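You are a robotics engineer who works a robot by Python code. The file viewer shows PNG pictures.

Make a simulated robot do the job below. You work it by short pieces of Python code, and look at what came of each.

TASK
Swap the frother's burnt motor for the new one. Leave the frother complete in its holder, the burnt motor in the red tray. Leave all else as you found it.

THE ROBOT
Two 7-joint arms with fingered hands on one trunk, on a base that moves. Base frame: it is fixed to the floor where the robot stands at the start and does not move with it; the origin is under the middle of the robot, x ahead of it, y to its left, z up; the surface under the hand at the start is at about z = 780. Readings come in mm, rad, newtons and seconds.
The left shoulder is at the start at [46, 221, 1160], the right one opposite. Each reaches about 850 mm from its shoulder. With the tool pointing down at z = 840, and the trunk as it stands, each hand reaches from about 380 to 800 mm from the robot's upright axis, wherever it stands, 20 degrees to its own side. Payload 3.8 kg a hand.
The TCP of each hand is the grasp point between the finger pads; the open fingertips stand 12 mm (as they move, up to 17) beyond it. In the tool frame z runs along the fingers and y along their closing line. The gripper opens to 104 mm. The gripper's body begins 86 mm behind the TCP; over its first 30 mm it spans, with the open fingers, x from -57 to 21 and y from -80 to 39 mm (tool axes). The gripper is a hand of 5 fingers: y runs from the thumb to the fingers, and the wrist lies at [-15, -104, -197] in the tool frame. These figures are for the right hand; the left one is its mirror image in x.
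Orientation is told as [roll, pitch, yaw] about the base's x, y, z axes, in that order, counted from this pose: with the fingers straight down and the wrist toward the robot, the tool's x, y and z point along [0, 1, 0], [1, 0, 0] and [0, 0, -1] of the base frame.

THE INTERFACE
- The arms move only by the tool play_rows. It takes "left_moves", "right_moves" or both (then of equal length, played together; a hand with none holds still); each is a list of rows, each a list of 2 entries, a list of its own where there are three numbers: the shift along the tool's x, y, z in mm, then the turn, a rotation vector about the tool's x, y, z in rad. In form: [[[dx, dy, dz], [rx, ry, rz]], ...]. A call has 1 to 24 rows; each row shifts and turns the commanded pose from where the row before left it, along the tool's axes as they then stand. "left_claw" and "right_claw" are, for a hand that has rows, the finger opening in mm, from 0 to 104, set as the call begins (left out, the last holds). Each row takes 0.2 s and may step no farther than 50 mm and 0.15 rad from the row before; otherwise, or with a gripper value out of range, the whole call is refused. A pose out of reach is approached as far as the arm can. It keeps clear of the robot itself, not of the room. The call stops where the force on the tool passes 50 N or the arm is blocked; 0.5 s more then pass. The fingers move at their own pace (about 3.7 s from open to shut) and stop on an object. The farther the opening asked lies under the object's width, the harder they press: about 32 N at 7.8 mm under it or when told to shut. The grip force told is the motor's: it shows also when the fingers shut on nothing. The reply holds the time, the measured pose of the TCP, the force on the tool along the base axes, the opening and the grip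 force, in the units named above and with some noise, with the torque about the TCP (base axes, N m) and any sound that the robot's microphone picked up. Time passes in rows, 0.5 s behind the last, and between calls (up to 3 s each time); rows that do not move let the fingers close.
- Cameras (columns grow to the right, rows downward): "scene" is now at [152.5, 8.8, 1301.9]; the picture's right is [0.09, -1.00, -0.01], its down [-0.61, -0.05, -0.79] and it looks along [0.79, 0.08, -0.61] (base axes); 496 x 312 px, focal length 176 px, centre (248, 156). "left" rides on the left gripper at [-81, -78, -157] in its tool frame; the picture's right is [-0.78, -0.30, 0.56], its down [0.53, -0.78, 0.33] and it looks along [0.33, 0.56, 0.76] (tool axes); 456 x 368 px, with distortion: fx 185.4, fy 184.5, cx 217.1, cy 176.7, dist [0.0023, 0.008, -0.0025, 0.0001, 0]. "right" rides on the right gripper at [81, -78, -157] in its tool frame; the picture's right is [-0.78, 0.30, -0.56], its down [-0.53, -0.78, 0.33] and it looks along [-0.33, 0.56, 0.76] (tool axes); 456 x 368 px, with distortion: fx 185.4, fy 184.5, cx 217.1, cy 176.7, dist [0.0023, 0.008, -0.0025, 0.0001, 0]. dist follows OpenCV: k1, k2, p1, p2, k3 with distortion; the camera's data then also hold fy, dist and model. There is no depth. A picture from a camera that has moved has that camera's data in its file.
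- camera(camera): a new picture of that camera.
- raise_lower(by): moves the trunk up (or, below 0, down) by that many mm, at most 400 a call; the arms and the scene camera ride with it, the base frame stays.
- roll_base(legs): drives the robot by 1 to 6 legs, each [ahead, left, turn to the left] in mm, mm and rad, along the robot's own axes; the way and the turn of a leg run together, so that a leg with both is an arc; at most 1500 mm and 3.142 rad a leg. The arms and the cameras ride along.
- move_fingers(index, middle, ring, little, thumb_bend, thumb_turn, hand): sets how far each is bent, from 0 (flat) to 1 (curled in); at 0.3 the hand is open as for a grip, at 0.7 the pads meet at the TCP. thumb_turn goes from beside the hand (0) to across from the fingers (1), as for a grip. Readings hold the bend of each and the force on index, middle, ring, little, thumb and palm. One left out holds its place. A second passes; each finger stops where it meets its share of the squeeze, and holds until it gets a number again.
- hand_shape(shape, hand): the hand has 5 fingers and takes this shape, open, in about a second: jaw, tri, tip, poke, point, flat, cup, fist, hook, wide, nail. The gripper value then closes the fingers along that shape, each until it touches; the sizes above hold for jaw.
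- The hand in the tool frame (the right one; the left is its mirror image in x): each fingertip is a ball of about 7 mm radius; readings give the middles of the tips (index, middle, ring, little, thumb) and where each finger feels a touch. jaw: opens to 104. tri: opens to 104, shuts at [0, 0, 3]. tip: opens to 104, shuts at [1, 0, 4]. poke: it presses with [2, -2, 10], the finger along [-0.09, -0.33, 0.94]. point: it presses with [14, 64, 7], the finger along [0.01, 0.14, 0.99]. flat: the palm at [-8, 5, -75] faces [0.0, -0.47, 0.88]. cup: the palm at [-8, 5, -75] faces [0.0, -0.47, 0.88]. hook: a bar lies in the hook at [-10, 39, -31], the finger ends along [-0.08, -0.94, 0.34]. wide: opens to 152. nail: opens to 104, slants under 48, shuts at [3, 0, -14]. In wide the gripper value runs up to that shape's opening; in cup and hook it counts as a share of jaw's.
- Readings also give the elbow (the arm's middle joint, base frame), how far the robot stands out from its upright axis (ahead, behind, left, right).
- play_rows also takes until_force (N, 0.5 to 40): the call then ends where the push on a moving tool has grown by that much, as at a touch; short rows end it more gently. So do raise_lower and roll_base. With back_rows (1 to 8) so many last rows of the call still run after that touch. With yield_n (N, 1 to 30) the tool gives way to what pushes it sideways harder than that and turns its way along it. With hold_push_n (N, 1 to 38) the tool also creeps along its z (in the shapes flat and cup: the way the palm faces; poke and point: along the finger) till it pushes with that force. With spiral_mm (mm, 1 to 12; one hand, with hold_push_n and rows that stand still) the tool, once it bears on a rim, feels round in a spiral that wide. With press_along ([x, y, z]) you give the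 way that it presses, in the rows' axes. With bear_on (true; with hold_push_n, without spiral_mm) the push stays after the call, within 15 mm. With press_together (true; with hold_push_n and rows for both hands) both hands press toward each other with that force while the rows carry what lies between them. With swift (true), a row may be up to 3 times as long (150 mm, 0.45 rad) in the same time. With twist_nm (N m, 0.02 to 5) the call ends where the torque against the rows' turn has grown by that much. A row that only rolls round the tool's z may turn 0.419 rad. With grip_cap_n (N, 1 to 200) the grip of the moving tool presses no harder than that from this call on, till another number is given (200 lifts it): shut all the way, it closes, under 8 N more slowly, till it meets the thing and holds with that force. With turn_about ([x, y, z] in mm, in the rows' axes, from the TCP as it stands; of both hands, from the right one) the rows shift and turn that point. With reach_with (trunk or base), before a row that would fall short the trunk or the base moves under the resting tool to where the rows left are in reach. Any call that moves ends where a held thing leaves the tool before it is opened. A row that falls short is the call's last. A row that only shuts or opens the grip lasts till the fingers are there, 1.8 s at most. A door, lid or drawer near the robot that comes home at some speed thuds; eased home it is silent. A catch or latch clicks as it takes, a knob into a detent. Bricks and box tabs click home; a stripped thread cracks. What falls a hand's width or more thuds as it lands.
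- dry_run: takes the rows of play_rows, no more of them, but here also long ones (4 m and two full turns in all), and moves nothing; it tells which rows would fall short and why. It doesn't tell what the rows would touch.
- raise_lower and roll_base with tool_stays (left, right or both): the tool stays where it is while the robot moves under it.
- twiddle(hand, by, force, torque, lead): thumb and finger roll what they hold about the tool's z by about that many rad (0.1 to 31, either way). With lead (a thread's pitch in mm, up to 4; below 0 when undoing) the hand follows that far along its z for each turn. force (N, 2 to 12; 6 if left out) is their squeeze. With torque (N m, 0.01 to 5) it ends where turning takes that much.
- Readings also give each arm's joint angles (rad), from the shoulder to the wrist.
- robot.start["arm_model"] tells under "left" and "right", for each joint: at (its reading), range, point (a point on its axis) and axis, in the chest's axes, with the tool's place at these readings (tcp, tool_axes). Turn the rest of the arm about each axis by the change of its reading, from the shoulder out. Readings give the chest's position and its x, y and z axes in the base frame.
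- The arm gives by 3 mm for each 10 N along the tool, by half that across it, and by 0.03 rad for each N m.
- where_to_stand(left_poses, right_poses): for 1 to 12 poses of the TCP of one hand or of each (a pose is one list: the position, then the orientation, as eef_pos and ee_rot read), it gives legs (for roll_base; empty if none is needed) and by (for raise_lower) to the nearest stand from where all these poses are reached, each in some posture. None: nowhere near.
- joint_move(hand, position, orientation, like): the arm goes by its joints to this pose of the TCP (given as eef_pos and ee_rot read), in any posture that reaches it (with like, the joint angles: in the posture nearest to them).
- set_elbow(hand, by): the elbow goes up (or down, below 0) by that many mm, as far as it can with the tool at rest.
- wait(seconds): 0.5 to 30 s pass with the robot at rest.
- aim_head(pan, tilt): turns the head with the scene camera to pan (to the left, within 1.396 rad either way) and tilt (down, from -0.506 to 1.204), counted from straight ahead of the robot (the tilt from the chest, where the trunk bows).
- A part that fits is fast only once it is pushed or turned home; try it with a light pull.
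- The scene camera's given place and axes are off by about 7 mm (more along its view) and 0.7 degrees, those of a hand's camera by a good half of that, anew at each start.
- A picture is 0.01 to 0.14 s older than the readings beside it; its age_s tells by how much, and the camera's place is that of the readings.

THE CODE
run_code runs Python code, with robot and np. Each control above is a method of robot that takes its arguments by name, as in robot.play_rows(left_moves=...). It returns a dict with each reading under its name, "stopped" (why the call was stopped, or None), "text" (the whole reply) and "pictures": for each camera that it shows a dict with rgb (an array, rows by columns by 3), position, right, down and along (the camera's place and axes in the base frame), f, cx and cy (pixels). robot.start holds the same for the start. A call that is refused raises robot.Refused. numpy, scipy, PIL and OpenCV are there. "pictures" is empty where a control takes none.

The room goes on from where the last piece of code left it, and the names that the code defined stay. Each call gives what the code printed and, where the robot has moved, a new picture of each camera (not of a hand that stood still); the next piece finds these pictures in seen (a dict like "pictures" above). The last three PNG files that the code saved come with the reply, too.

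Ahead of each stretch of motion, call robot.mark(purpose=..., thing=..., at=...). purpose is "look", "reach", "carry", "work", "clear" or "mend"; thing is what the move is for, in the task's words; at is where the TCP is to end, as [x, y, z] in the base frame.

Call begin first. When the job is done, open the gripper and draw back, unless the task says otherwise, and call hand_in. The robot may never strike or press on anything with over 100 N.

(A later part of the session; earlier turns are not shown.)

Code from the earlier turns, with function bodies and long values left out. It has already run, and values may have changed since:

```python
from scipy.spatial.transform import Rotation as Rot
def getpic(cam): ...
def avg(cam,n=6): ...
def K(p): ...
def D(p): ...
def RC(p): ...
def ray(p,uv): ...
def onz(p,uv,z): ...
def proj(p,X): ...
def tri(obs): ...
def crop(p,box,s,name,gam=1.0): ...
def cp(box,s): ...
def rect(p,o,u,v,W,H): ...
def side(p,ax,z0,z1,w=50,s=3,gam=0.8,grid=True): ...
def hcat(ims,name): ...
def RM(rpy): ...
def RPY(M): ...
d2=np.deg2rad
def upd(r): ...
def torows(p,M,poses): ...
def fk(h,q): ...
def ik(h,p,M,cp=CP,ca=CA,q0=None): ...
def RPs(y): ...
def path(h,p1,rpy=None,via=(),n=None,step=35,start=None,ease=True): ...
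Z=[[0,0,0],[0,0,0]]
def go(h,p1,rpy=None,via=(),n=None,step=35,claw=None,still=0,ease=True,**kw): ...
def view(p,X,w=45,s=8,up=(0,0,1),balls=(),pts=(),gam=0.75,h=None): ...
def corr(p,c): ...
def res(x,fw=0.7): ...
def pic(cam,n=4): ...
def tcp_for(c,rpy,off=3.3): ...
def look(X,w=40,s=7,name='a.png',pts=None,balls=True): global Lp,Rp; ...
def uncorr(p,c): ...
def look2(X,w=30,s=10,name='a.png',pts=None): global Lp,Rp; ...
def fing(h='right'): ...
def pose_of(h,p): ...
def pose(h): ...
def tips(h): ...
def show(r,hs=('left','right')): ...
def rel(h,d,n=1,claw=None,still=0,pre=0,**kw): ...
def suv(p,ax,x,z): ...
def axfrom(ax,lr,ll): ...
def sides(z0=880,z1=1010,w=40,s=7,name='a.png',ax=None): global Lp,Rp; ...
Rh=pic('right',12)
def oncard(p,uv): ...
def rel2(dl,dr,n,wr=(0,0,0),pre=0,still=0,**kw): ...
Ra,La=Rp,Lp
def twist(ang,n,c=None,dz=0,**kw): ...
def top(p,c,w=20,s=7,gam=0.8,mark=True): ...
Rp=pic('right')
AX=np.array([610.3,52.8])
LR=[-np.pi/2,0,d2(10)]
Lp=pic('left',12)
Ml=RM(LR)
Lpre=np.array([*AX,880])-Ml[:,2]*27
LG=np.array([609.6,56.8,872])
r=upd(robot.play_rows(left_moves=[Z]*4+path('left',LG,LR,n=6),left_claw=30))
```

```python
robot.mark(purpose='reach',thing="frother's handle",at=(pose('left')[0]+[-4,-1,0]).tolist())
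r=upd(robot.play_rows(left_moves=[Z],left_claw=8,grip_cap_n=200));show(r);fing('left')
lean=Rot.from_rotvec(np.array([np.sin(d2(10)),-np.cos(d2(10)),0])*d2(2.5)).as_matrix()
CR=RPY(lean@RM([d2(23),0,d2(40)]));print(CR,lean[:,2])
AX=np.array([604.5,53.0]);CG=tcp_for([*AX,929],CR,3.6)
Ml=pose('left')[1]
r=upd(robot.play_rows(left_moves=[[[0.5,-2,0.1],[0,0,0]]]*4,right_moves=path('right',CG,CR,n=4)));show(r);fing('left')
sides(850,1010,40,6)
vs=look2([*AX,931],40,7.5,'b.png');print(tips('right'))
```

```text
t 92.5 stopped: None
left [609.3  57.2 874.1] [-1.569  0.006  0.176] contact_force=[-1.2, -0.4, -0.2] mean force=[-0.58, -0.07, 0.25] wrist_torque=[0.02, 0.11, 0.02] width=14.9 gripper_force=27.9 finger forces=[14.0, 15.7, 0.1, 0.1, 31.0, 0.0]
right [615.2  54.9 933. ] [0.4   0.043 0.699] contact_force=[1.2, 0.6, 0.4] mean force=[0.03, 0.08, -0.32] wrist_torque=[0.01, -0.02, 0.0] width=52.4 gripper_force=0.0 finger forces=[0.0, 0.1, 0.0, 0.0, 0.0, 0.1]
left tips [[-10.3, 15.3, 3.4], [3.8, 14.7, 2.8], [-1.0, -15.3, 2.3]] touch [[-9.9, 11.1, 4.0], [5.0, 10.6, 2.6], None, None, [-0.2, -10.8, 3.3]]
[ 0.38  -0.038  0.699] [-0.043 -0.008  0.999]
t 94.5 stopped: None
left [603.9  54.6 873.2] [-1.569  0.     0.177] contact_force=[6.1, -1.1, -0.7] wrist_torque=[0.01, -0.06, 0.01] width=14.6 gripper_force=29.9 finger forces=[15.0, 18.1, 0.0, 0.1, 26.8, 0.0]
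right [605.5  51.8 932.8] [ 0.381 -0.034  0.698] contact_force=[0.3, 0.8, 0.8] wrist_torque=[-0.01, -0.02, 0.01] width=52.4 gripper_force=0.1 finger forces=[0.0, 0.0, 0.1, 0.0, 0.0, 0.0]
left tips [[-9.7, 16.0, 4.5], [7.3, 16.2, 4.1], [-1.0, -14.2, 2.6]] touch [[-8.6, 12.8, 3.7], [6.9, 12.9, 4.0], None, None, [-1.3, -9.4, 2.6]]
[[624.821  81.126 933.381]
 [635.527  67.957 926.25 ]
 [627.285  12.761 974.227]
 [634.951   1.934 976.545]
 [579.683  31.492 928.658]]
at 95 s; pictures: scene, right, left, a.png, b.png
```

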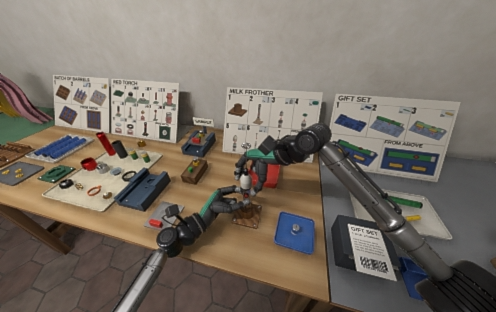

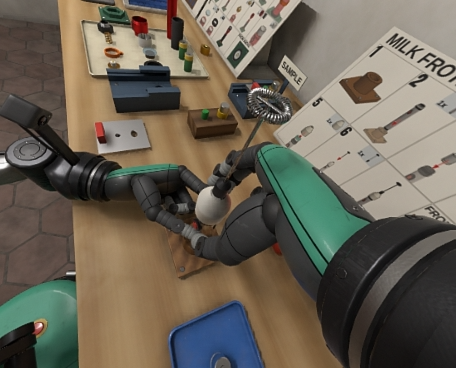

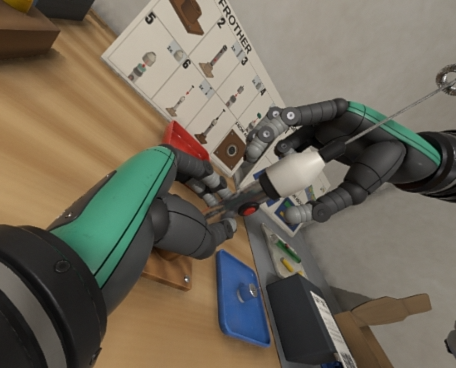

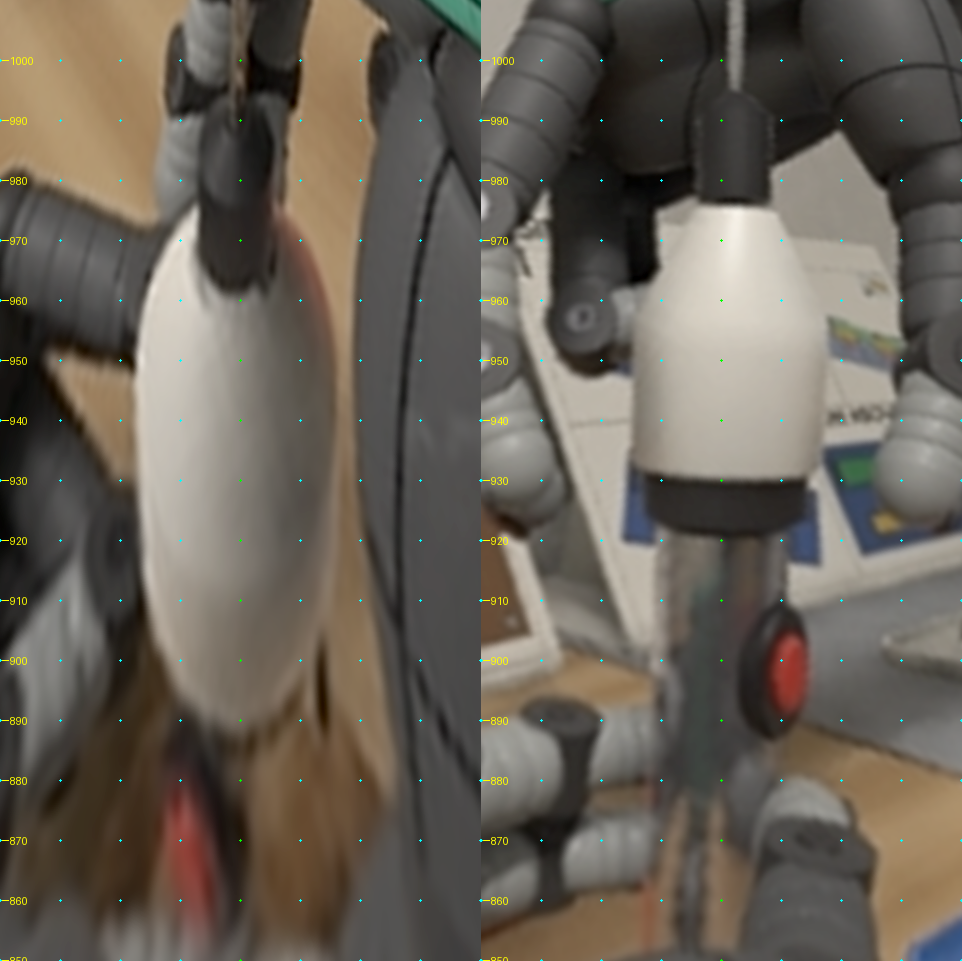

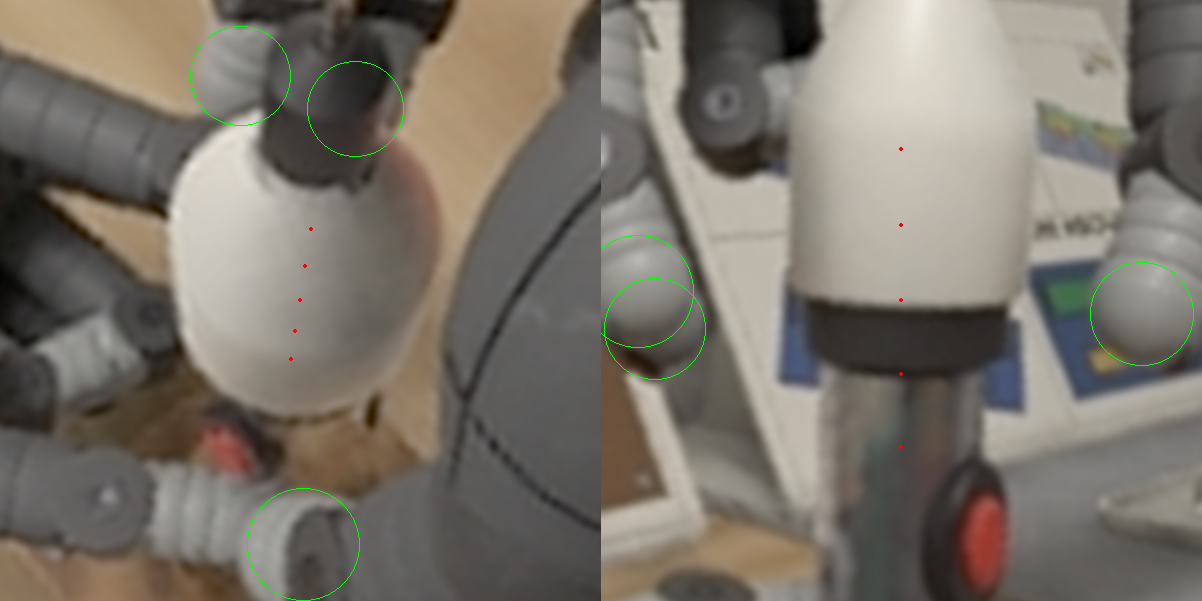

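```python
AX=np.array([603.2,52.9])
robot.mark(purpose='reach',thing="frother's cone, under its rim",at=(pose('right')[0]+[-1,0,0]).tolist())
r=rel2([-1.8,0,-1],[-1.2,0,0],2,still=6,right_claw=8,grip_cap_n=200);fing('left');fing()
sides(850,1010,40,6)
vs=look2([*AX,931],40,7.5,'b.png');print(tips('right'))
```

```text
t 97.4 stopped: None
left [604.   56.3 873.1] [-1.57  -0.007  0.178] contact_force=[6.6, -0.9, 1.0] mean force=[9.1, -0.38, 2.0] wrist_torque=[0.03, -0.14, 0.08] width=15.7 gripper_force=32.5 finger forces=[16.7, 16.4, 0.0, 0.0, 26.0, 0.1]
right [604.6  51.  931.9] [ 0.378 -0.035  0.697] contact_force=[1.3, 1.0, -2.7] mean force=[0.15, 0.03, -0.38] wrist_torque=[0.01, -0.13, 0.03] width=20.7 gripper_force=32.0 finger forces=[13.3, 10.3, 0.0, 0.0, 21.2, 0.1]
left tips [[-9.0, 16.7, 4.2], [10.9, 18.1, 5.1], [-1.4, -12.8, 1.4]] touch [[-8.7, 12.7, 3.3], [11.2, 13.8, 4.5], None, None, [-2.0, -8.7, 1.9]]
right tips [[9.0, 19.4, 4.4], [-9.7, 16.2, 2.8], [-1.3, -18.8, 2.1]] touch [[8.2, 15.1, 2.9], [-6.8, 11.8, 4.9], None, None, [0.9, -14.6, -0.6]]
[[613.047  71.118 931.864]
 [622.272  55.406 926.338]
 [629.771  10.118 983.121]
 [636.43   -1.09  982.669]
 [590.5    38.665 928.857]]
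at 97 s; pictures: scene, right, a.png, b.png
```

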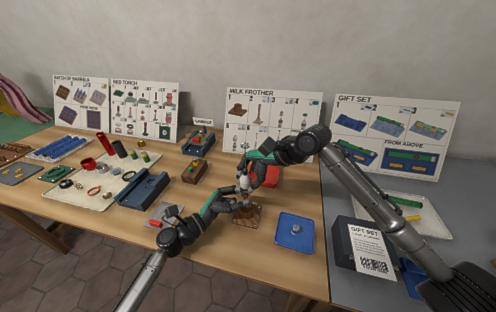

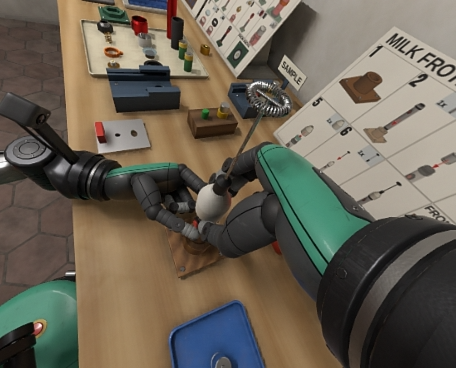

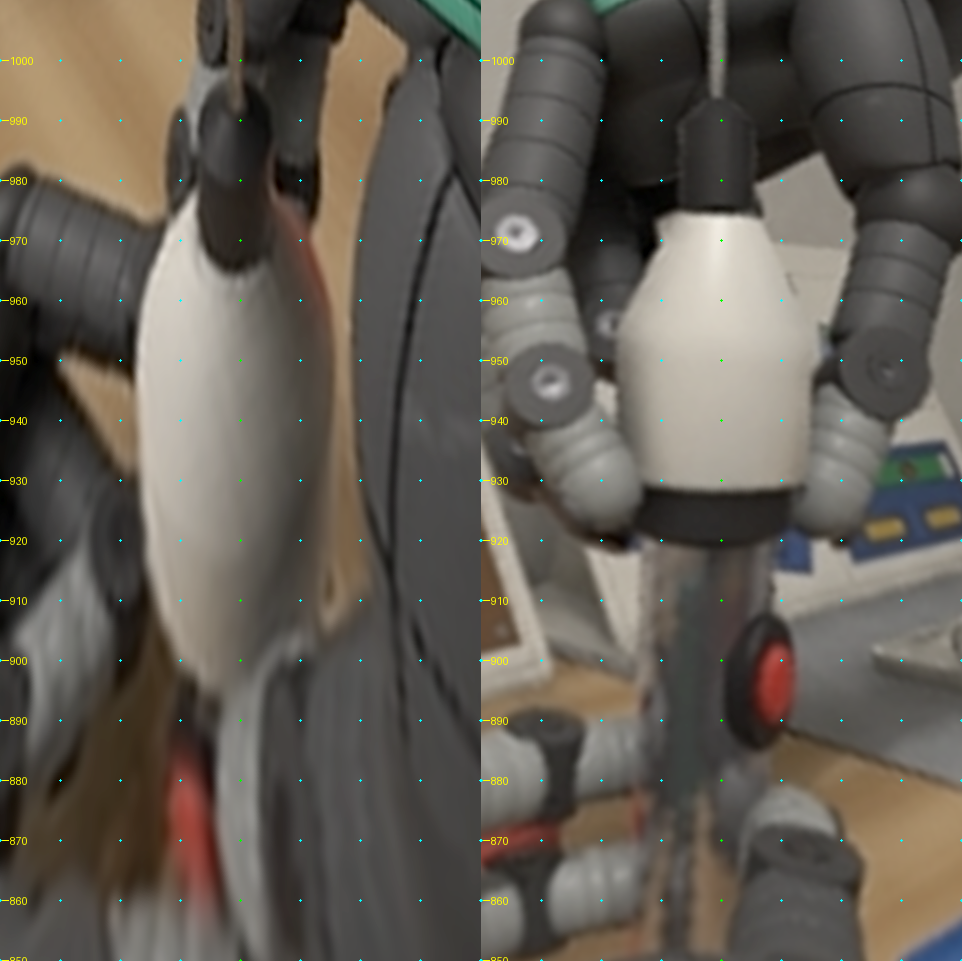

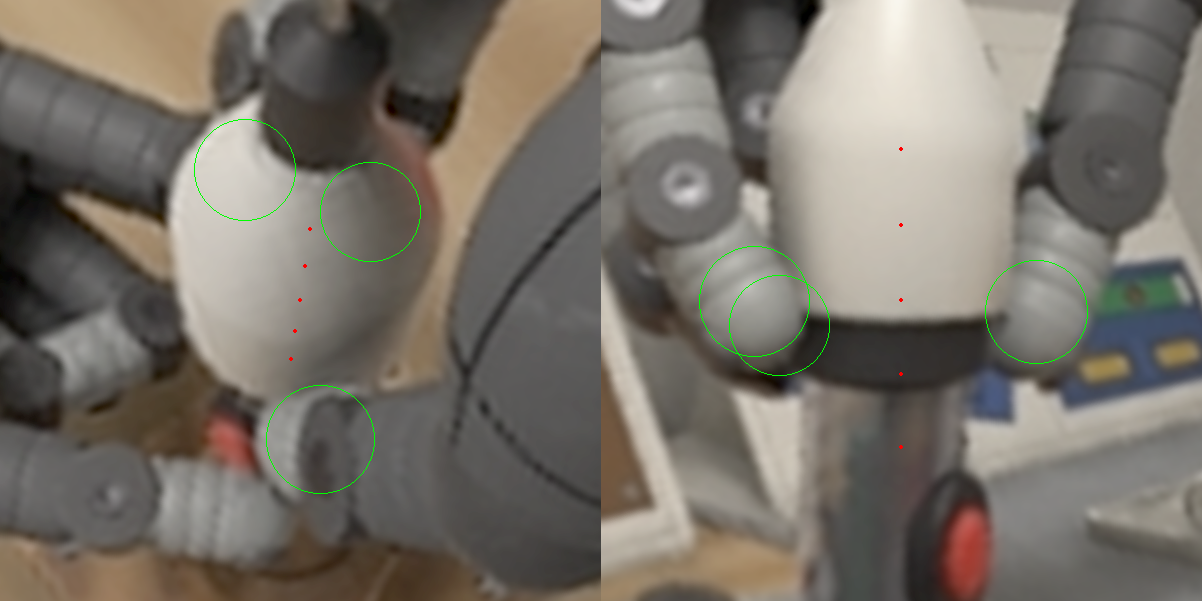

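```python
up=lean[:,2];CSEAT=pose('right');LSEAT=pose('left')
robot.mark(purpose='work',thing='cone: pull it off the handle',at=(CSEAT[0]+up*10).tolist())
r=rel2(np.array([-0.5,0.3,-10]),up*10,5);fing('left');fing()
sides(850,1010,40,6)
```

```text
t 98.9 stopped: None
left [604.   55.2 867.2] [-1.575 -0.007  0.18 ] contact_force=[7.1, -1.5, 11.2] wrist_torque=[0.05, -0.08, 0.05] width=15.6 gripper_force=31.8 finger forces=[16.6, 18.1, 0.1, 0.0, 26.6, 0.0]
right [605.3  51.6 934.1] [ 0.378 -0.03   0.696] contact_force=[2.3, 1.8, -16.5] wrist_torque=[0.06, -0.15, -0.09] width=18.2 gripper_force=32.4 finger forces=[16.0, 18.1, 0.1, 0.0, 28.6, 0.0]
left tips [[-9.9, 18.2, 4.3], [7.0, 17.3, 4.2], [-6.6, -12.3, 1.0]] touch [[-9.5, 13.5, 4.0], [7.4, 14.4, 4.0], None, None, [-6.1, -9.2, 1.8]]
right tips [[10.4, 18.2, 3.9], [-9.7, 16.2, 2.8], [-2.8, -19.2, 2.1]] touch [[7.7, 15.5, 3.1], [-7.1, 13.0, 4.5], None, None, [-1.4, -15.4, 0.4]]
at 99 s; pictures: scene, left, a.png
```

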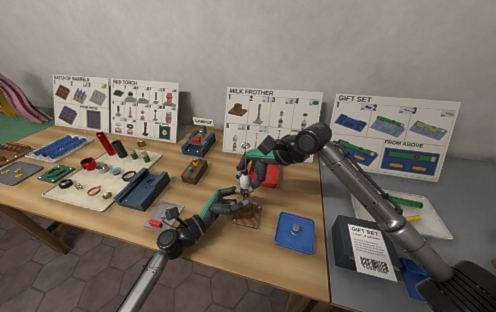

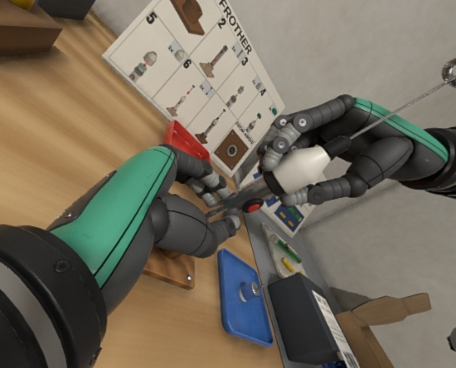

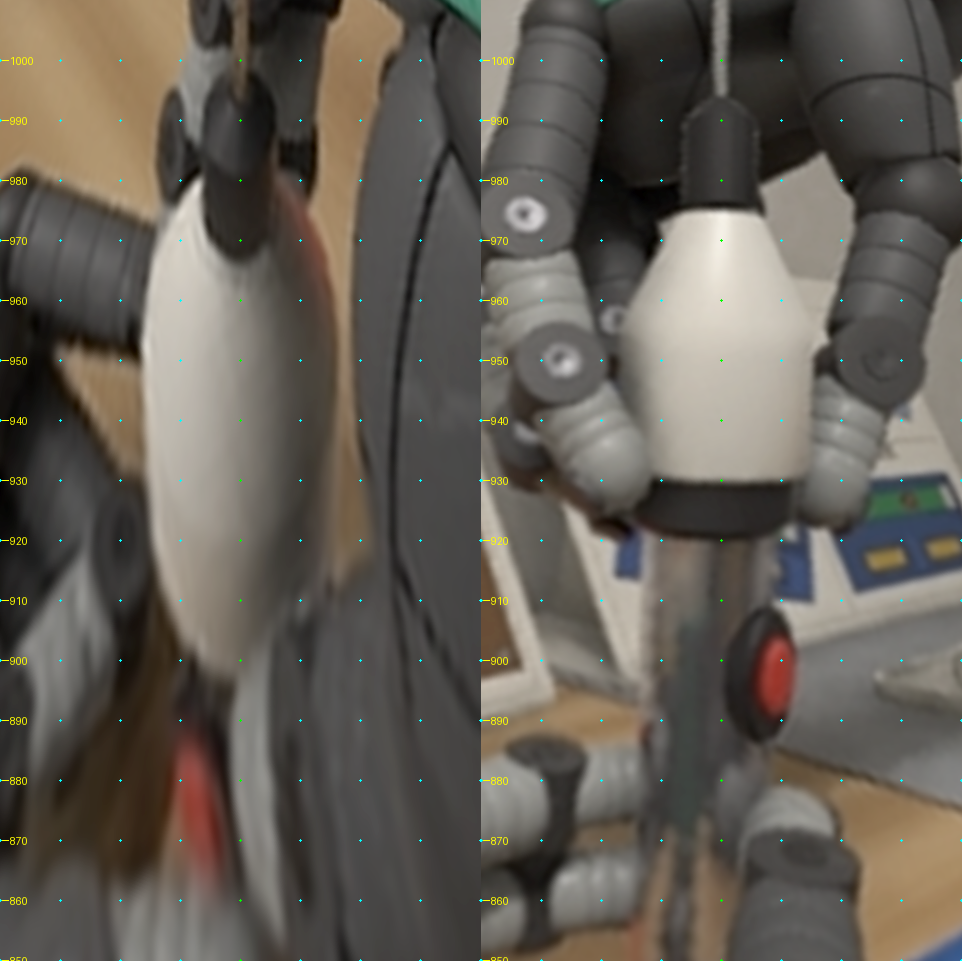

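```python
robot.mark(purpose='work',thing='cone: pull it off the handle',at=(CSEAT[0]+up*18).tolist())
r=rel2(np.array([-1.5,0.3,-7]),up*8+[-0.5,-0.3,0],3,wr=[0,0,d2(1.5)]);fing('left');fing()
sides(850,1010,40,6)
```

```text
t 99.9 stopped: None
left [604.3  56.6 864.8] [-1.58  -0.013  0.181] contact_force=[8.8, -1.1, 20.5] wrist_torque=[0.0, -0.25, 0.08] width=15.9 gripper_force=31.6 finger forces=[17.5, 19.3, 0.0, 0.1, 26.0, 0.1]
right [603.6  50.2 940.2] [ 0.377 -0.021  0.72 ] contact_force=[1.9, -0.2, -29.7] wrist_torque=[-0.17, 0.13, -0.13] width=17.3 gripper_force=31.9 finger forces=[17.5, 21.8, 0.1, 0.0, 26.1, 0.1]
left tips [[-7.2, 17.4, 4.6], [5.1, 17.7, 3.6], [-7.6, -13.5, 1.4]] touch [[-6.9, 13.6, 3.6], [5.0, 14.9, 3.5], None, None, [-8.0, -7.5, 1.9]]
right tips [[9.7, 17.9, 4.7], [-8.5, 17.9, 3.6], [-4.1, -18.1, 2.5]] touch [[7.3, 15.9, 4.4], [-6.2, 15.2, 3.0], None, None, [-2.8, -14.3, 2.0]]
at 100 s; pictures: scene, right, a.png
```

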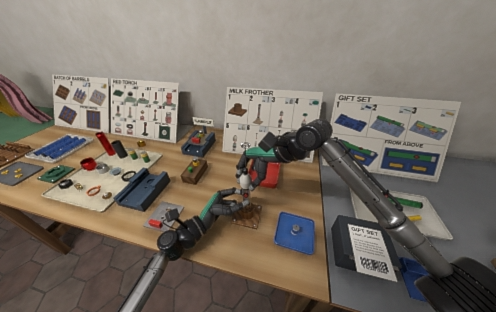

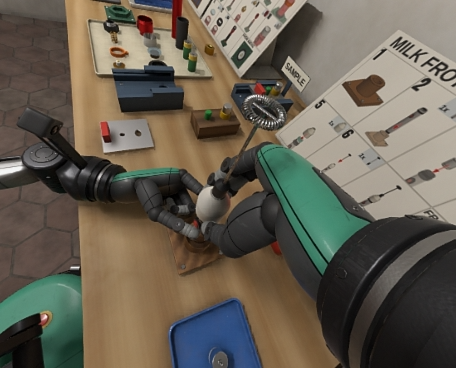

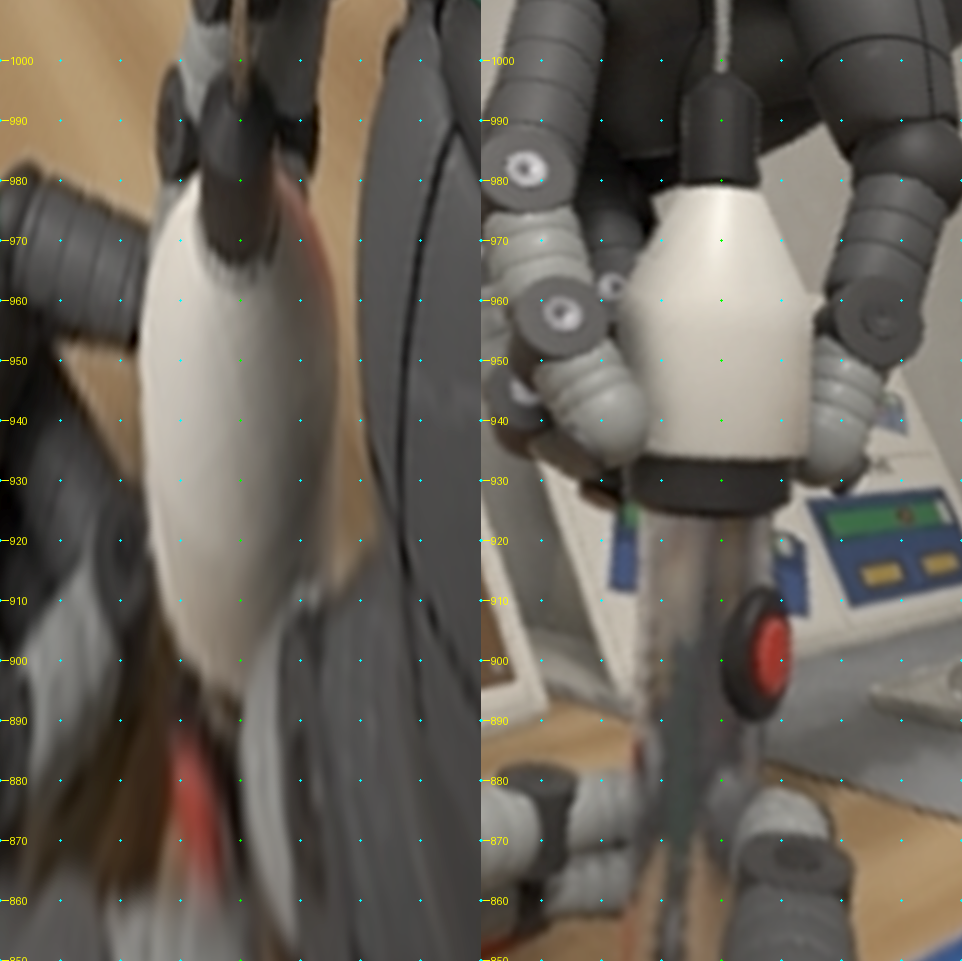

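```python
robot.mark(purpose='work',thing='cone: pull it off the handle',at=(CSEAT[0]+up*21).tolist())
r=rel2(np.array([-1.5,0,-3]),up*3.5,2);fing('left');fing()
sides(850,1010,40,6)
if r['right_contact_force'][2]<-15:
    robot.mark(purpose='work',thing='cone: ease the pull',at=(CSEAT[0]+up*6).tolist())
    r=rel2(np.array([2.5,0,10]),-up*14.5,3);fing('left');fing()
    sides(850,1080,40,4.5,'b.png')
```

```text
t 100.5 stopped: None
left [602.6  55.9 862.7] [-1.582 -0.017  0.182] contact_force=[10.2, -0.1, 23.2] wrist_torque=[0.02, -0.3, 0.12] width=16.2 gripper_force=32.3 finger forces=[18.8, 19.6, 0.0, 0.0, 25.1, 0.0]
right [604.5  50.7 947.9] [ 0.378 -0.029  0.72 ] contact_force=[4.5, -0.5, -27.7] wrist_torque=[-0.17, 0.05, -0.1] width=17.4 gripper_force=31.9 finger forces=[16.6, 17.3, 0.1, 0.0, 27.0, 0.1]
left tips [[-7.7, 18.7, 3.7], [4.6, 19.1, 4.8], [-7.8, -12.3, 1.4]] touch [[-7.2, 14.9, 4.1], [4.2, 16.1, 3.7], None, None, [-8.0, -7.2, 1.1]]
right tips [[9.7, 17.9, 4.7], [-8.5, 18.5, 5.0], [-5.5, -18.6, 2.0]] touch [[7.9, 14.3, 3.4], [-8.7, 15.1, 5.4], None, None, [-4.9, -13.5, 2.2]]
t 101.4 stopped: None
left [602.3  57.6 864.7] [-1.577 -0.009  0.181] contact_force=[7.3, 1.1, 8.3] wrist_torque=[0.0, -0.16, 0.1] width=16.5 gripper_force=32.3 finger forces=[17.9, 19.7, 0.1, 0.1, 27.2, 0.0]
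right [605.6  51.  945.6] [ 0.377 -0.043  0.722] contact_force=[1.4, -3.7, -5.5] wrist_torque=[-0.21, 0.05, 0.0] width=17.7 gripper_force=32.5 finger forces=[16.4, 16.0, 0.1, 0.0, 30.7, 0.0]
left tips [[-7.1, 19.1, 4.5], [4.9, 19.3, 5.3], [-7.1, -11.5, 2.2]] touch [[-7.4, 14.7, 4.1], [4.4, 14.8, 3.5], None, None, [-7.4, -7.0, 2.4]]
right tips [[9.7, 17.9, 4.7], [-8.6, 17.9, 4.0], [-5.6, -17.8, 2.4]] touch [[8.9, 14.5, 4.0], [-7.8, 14.7, 4.4], None, None, [-3.6, -13.2, 2.6]]
at 101 s; pictures: scene, right, a.png, b.png
```

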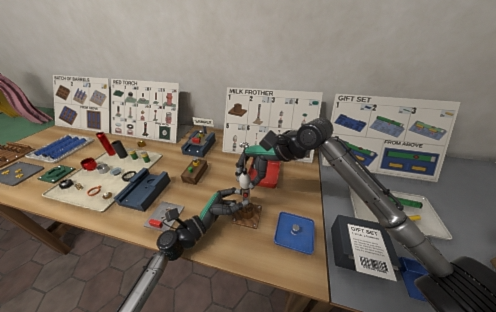

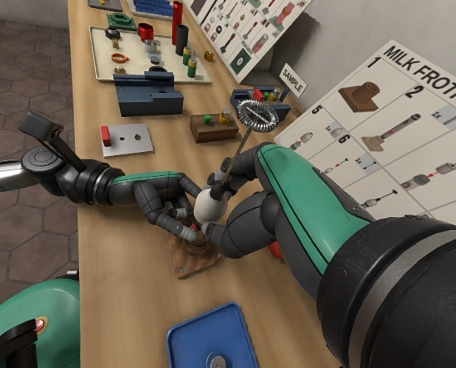

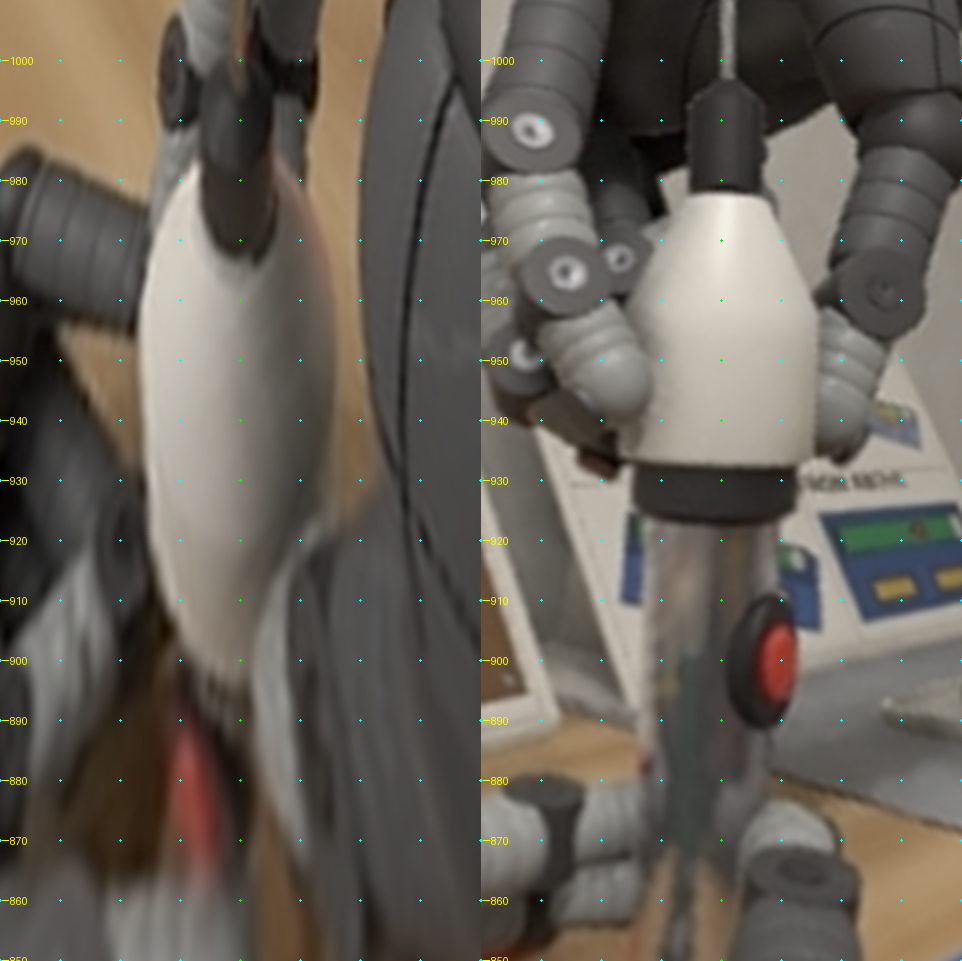

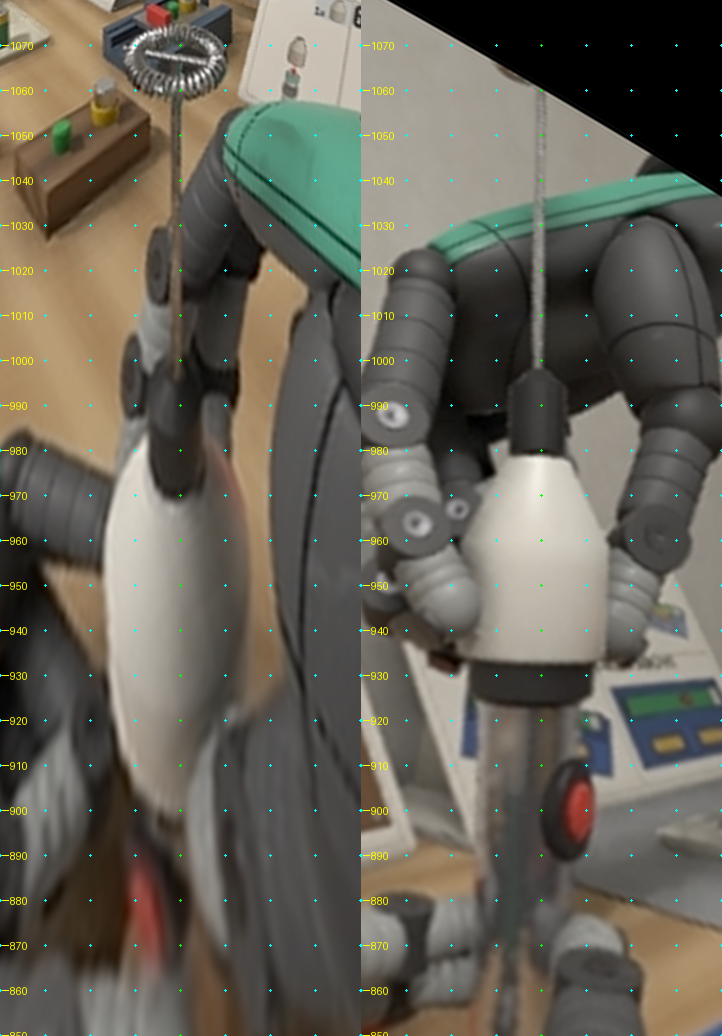

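```python
AX=np.array([610.3,53.3]);TR=[0,0,d2(40)]
palm=np.array([np.sin(d2(40)),-np.cos(d2(40)),0])
LG=np.array([610.0,56.8,872])
robot.mark(purpose='reach',thing="whisk, by its ring",at=[*AX,1085])
r=upd(robot.play_rows(left_moves=[[[0,1.5,0],[0,0,0]]]*4,right_moves=[Z]*4,left_claw=30,right_claw=46));show(r)
p=pose('right')[0]
rr=path('right',[*AX,1088],TR,via=[p+palm*55+[0,0,20],np.array([*AX,1100])+palm*70],n=14)
# keep the tilt until the fingers are clear of the wire
p0,M0=pose('right');ps=[];q,Mq=p0,M0
for row in rr:
    q=q+Mq@np.array(row[0]);Mq=Mq@Rot.from_rotvec(row[1]).as_matrix();ps.append(q)
rv=Rot.from_matrix(M0.T@RM(TR)).as_rotvec()
poses=[(q,M0@Rot.from_rotvec(rv*np.clip((i+1-5)/8,0,1)).as_matrix()) for i,q in enumerate(ps)]
print(np.array([M.T@(np.array([611,53,1063])-q) for q,M in poses]).round())
```

```text
t 103.7 stopped: None
left [604.6  57.2 860.7] [-1.574 -0.002  0.174] contact_force=[0.1, 0.1, 0.0] wrist_torque=[-0.01, 0.0, 0.04] width=30.9 gripper_force=0.1 finger forces=[0.1, 0.0, 0.1, 0.0, 0.1, 0.1]
right [604.8  52.3 943.7] [ 0.378 -0.044  0.721] contact_force=[0.2, -0.4, -0.3] wrist_torque=[-0.01, 0.02, 0.03] width=46.5 gripper_force=0.1 finger forces=[0.0, 0.0, 0.0, 0.0, 0.1, 0.0]
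[[  46.   10. -106.]
 [  51.   10.  -97.]
 [  56.   10.  -86.]
 [  59.    9.  -71.]
 [  60.    8.  -56.]
 [  57.    7.  -42.]
 [  54.    5.  -27.]
 [  49.    4.  -13.]
 [  44.    3.    1.]
 [  36.    2.   13.]
 [  27.    1.   21.]
 [  16.    0.   25.]
 [   7.    0.   26.]
 [  -1.    0.   25.]]
at 104 s; pictures: scene, right, left
```

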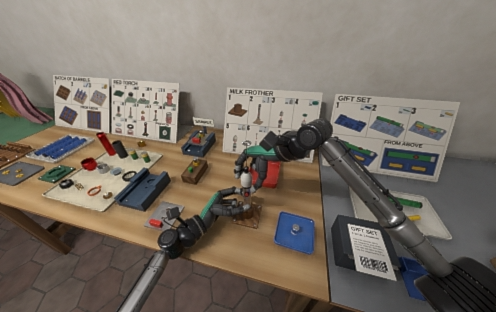

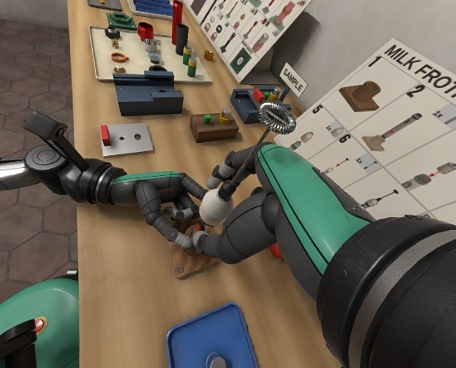

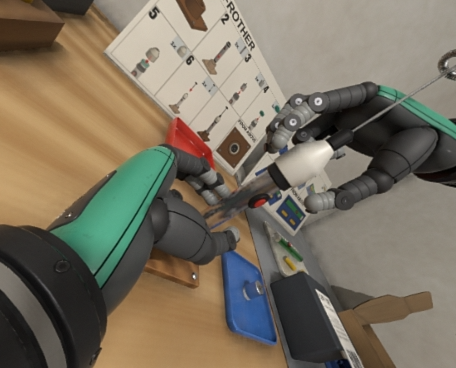

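```python
robot.mark(purpose='reach',thing="whisk, by its ring",at=[*AX,1088])
yt=RM(TR)[:,1]
poses=[(q+yt*4*min(1,(13-i)/4),M) for i,(q,M) in enumerate(poses)]
r=upd(robot.play_rows(left_moves=path('left',LG,LR,n=4)+[Z]*10,right_moves=torows(p0,M0,poses)));show(r)
r=upd(robot.hand_shape(shape='tip',hand='right'))
sides(850,1100,40,4)
hcat([view(p,[*AX,872],40,7,balls=tips('left'),pts=[[*AX,z] for z in range(832,1080,10)]) for p in (Rp,Lp)],'b.png');print(tips('left'))
```

```text
t 107.4 stopped: None
left [611.4  56.  872.4] [-1.568 -0.002  0.173] contact_force=[0.0, 0.2, -0.1] wrist_torque=[-0.03, -0.04, 0.03] width=30.9 gripper_force=0.1 finger forces=[0.0, 0.1, 0.0, 0.0, 0.1, 0.0]
right [ 609.6   52.6 1083. ] [-0.001  0.005  0.7  ] contact_force=[0.4, 0.6, 0.3] wrist_torque=[0.0, 0.02, 0.01] width=46.6 gripper_force=0.0 finger forces=[0.0, 0.0, 0.0, 0.0, 0.0, 0.0]
[[633.476  55.932 879.51 ]
 [633.517  55.888 863.51 ]
 [595.065 110.642 847.837]
 [592.689 116.251 836.553]
 [588.578  48.628 872.519]]
at 108 s; pictures: scene, right, left, a.png, b.png
```

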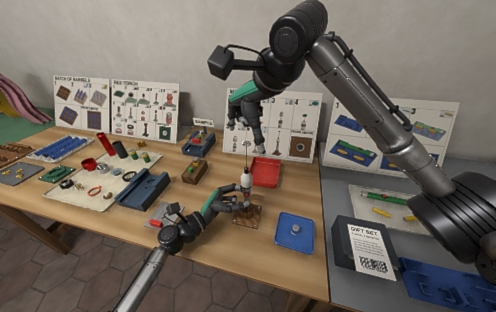

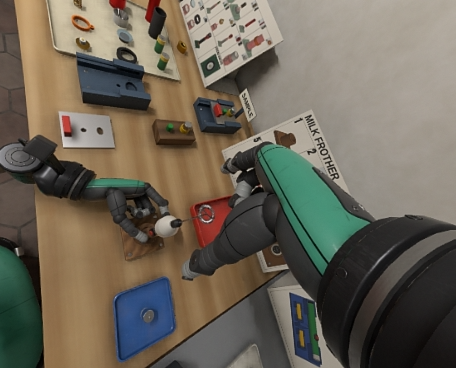

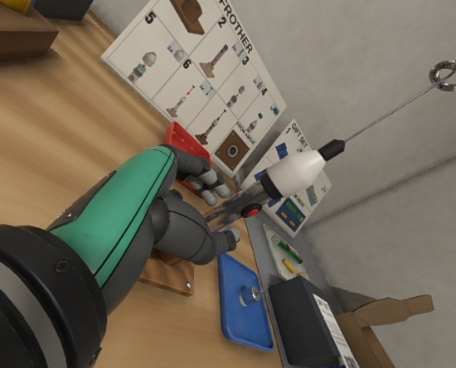

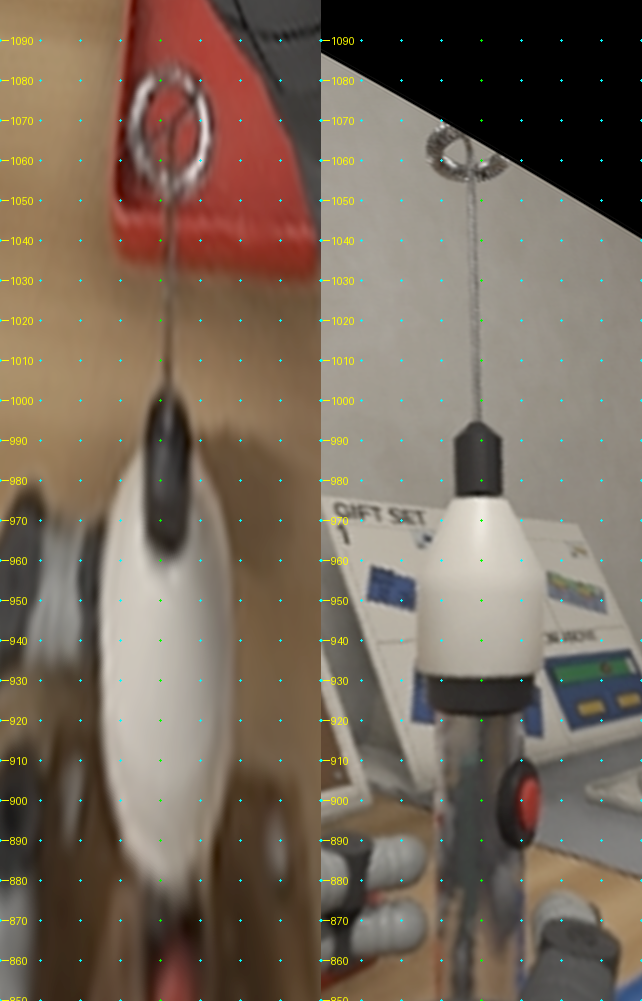

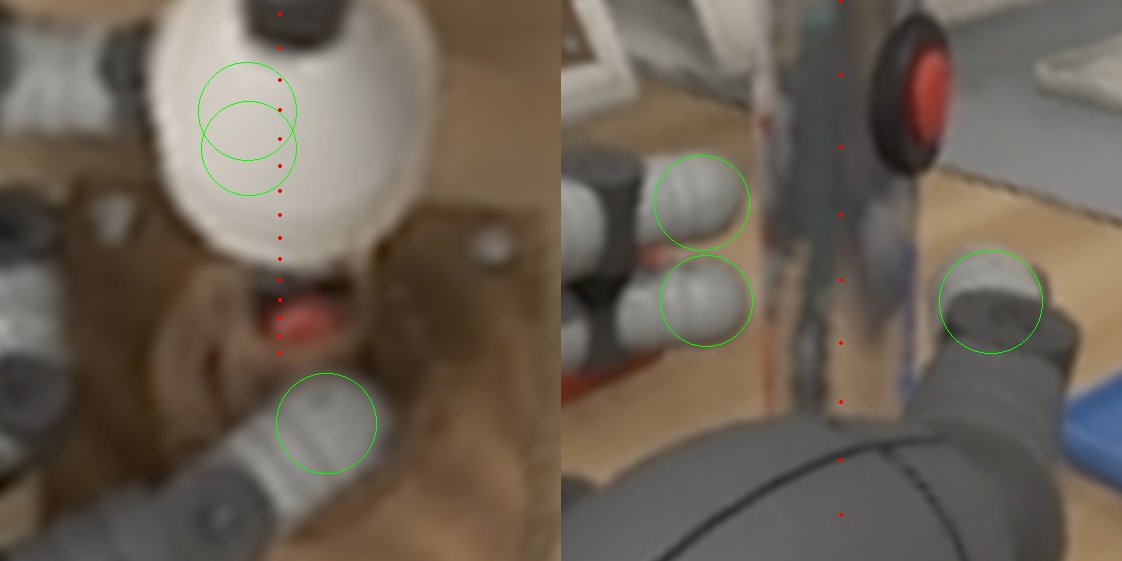

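```python
ring=tri([(Rp,suv(Rp,AX,(171-160)/4,1100-130/4)),(Lp,suv(Lp,AX,(469-481)/4,1100-152/4))]);print(ring)
ring=ring[0]
robot.mark(purpose='reach',thing="whisk, by its ring",at=(ring+[0,0,1]).tolist())
r=upd(robot.play_rows(left_moves=[Z]*12,right_moves=[Z]*4+path('right',ring+[0,0,1.5],TR,n=8),left_claw=8,right_claw=36,grip_cap_n=200));show(r);fing('left')
sides(850,1100,40,4)
vs=look2(ring,30,10,'b.png');print(tips('right'))
```

```text
(array([ 613.7,   51.3, 1063.6]), [1.5, 1.5])
t 112.0 stopped: None
left [611.2  55.9 872.6] [-1.568 -0.003  0.173] contact_force=[0.0, 0.0, 1.6] wrist_torque=[0.0, 0.05, 0.04] width=16.7 gripper_force=31.6 finger forces=[16.6, 14.6, 0.0, 0.1, 31.6, 0.1]
right [ 614.    52.3 1067.1] [0.002 0.008 0.701] contact_force=[-0.1, 0.0, -0.1] wrist_torque=[-0.01, -0.01, -0.01] width=37.2 gripper_force=0.1 finger forces=[0.1, 0.0, 0.0, 0.0, 0.0, 0.0]
left tips [[-11.4, 16.0, 2.7], [13.4, 16.1, 3.1], [0.2, -15.4, 1.9]] touch [[-11.5, 12.1, 2.7], [12.6, 11.6, 3.0], None, None, [0.3, -10.8, 1.8]]
[[ 632.143   67.884 1063.046]
 [ 617.219   43.222 1114.234]
 [ 625.267   28.662 1121.721]
 [ 632.045   20.098 1128.899]
 [ 594.327   35.955 1064.221]]
at 112 s; pictures: scene, right, left, a.png, b.png
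```

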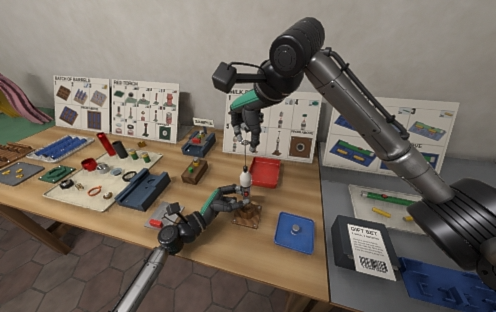

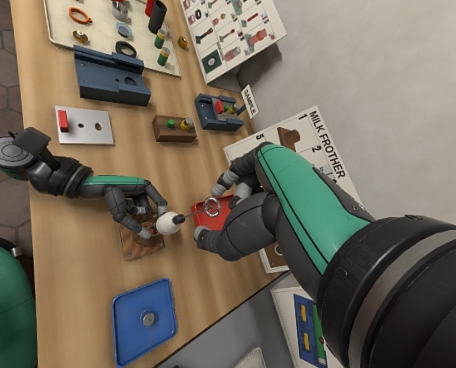

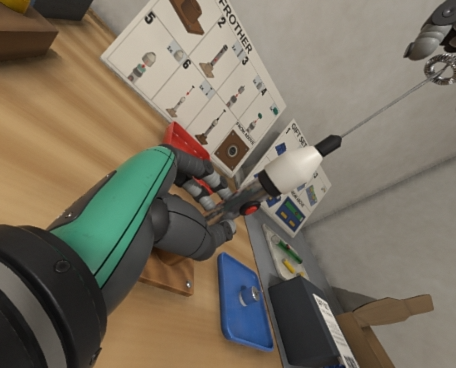

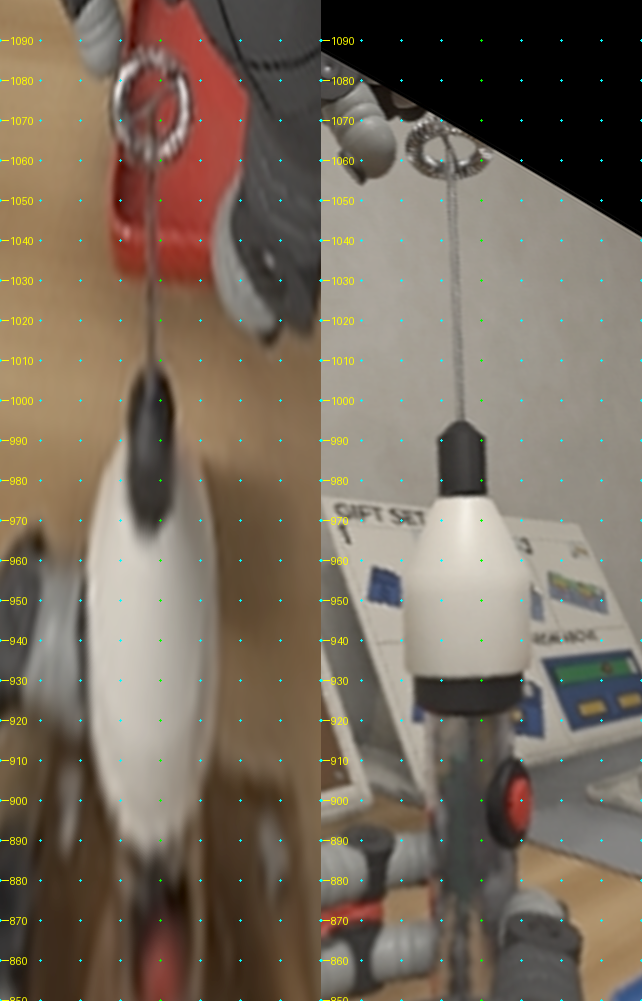

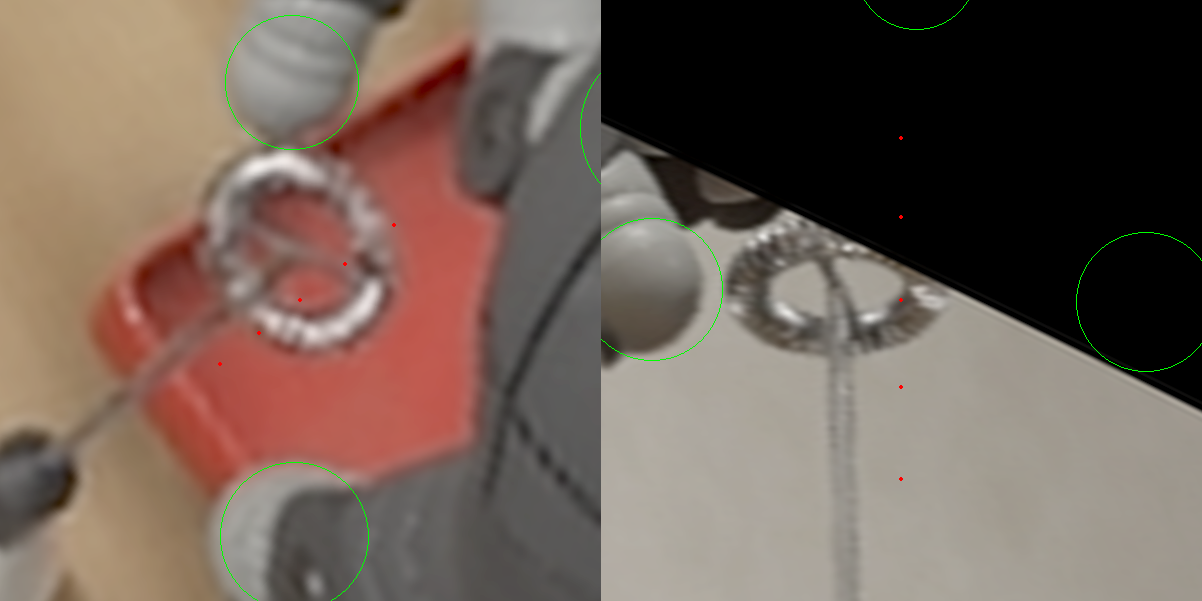

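```python
ring=tri([(Rp,vs[0].uv(299,249)),(Lp,vs[1].uv(837-601,287))]);print(ring)
dv=yt*5+palm*0.4+[0,0,-2.8]
robot.mark(purpose='reach',thing="whisk, by its ring",at=(pose('right')[0]+dv).tolist())
r=rel('right',dv,n=1,still=5,claw=15,grip_cap_n=16);fing()
vs=look2(ring[0],30,10,'b.png');print(tips('right'))
sides(850,1100,40,4)
```

```text
(array([ 617.9,   55.4, 1064.3]), [0.6, 0.6])
t 113.8 stopped: stopped in row 6 (right hand): the held thing left the tool; the commanded pose is now the measured one
left [609.5  56.5 872.8] [-1.565 -0.004  0.174] contact_force=[0.3, 0.2, 1.5] mean force=[0.54, -0.11, 1.95] wrist_torque=[0.02, -0.02, 0.0] width=17.3 gripper_force=31.7 finger forces=[14.3, 16.0, 0.1, 0.0, 29.7, 0.0]
right [ 617.1   53.9 1063.5] [0.001 0.005 0.701] contact_force=[0.7, -0.5, 0.2] mean force=[-0.2, 0.0, -0.38] wrist_torque=[0.01, 0.02, 0.01] width=12.2 gripper_force=0.1 finger forces=[0.1, 0.0, 0.1, 0.0, 0.0, 0.1]
  | heard: pop, thud, thud
  | stopped in row 6 (right hand): the held thing left the tool; the commanded pose is now the measured one
right tips [[0.0, 14.7, 4.1], [-9.2, -4.0, -49.9], [0.1, -13.9, 3.2]] touch None
[[ 628.245   63.382 1059.119]
 [ 620.137   44.41  1113.2  ]
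 [ 627.924   31.209 1121.591]
 [ 634.206   22.105 1128.281]
 [ 606.321   45.023 1060.163]]
at 114 s; pictures: scene, right, b.png, a.png
```

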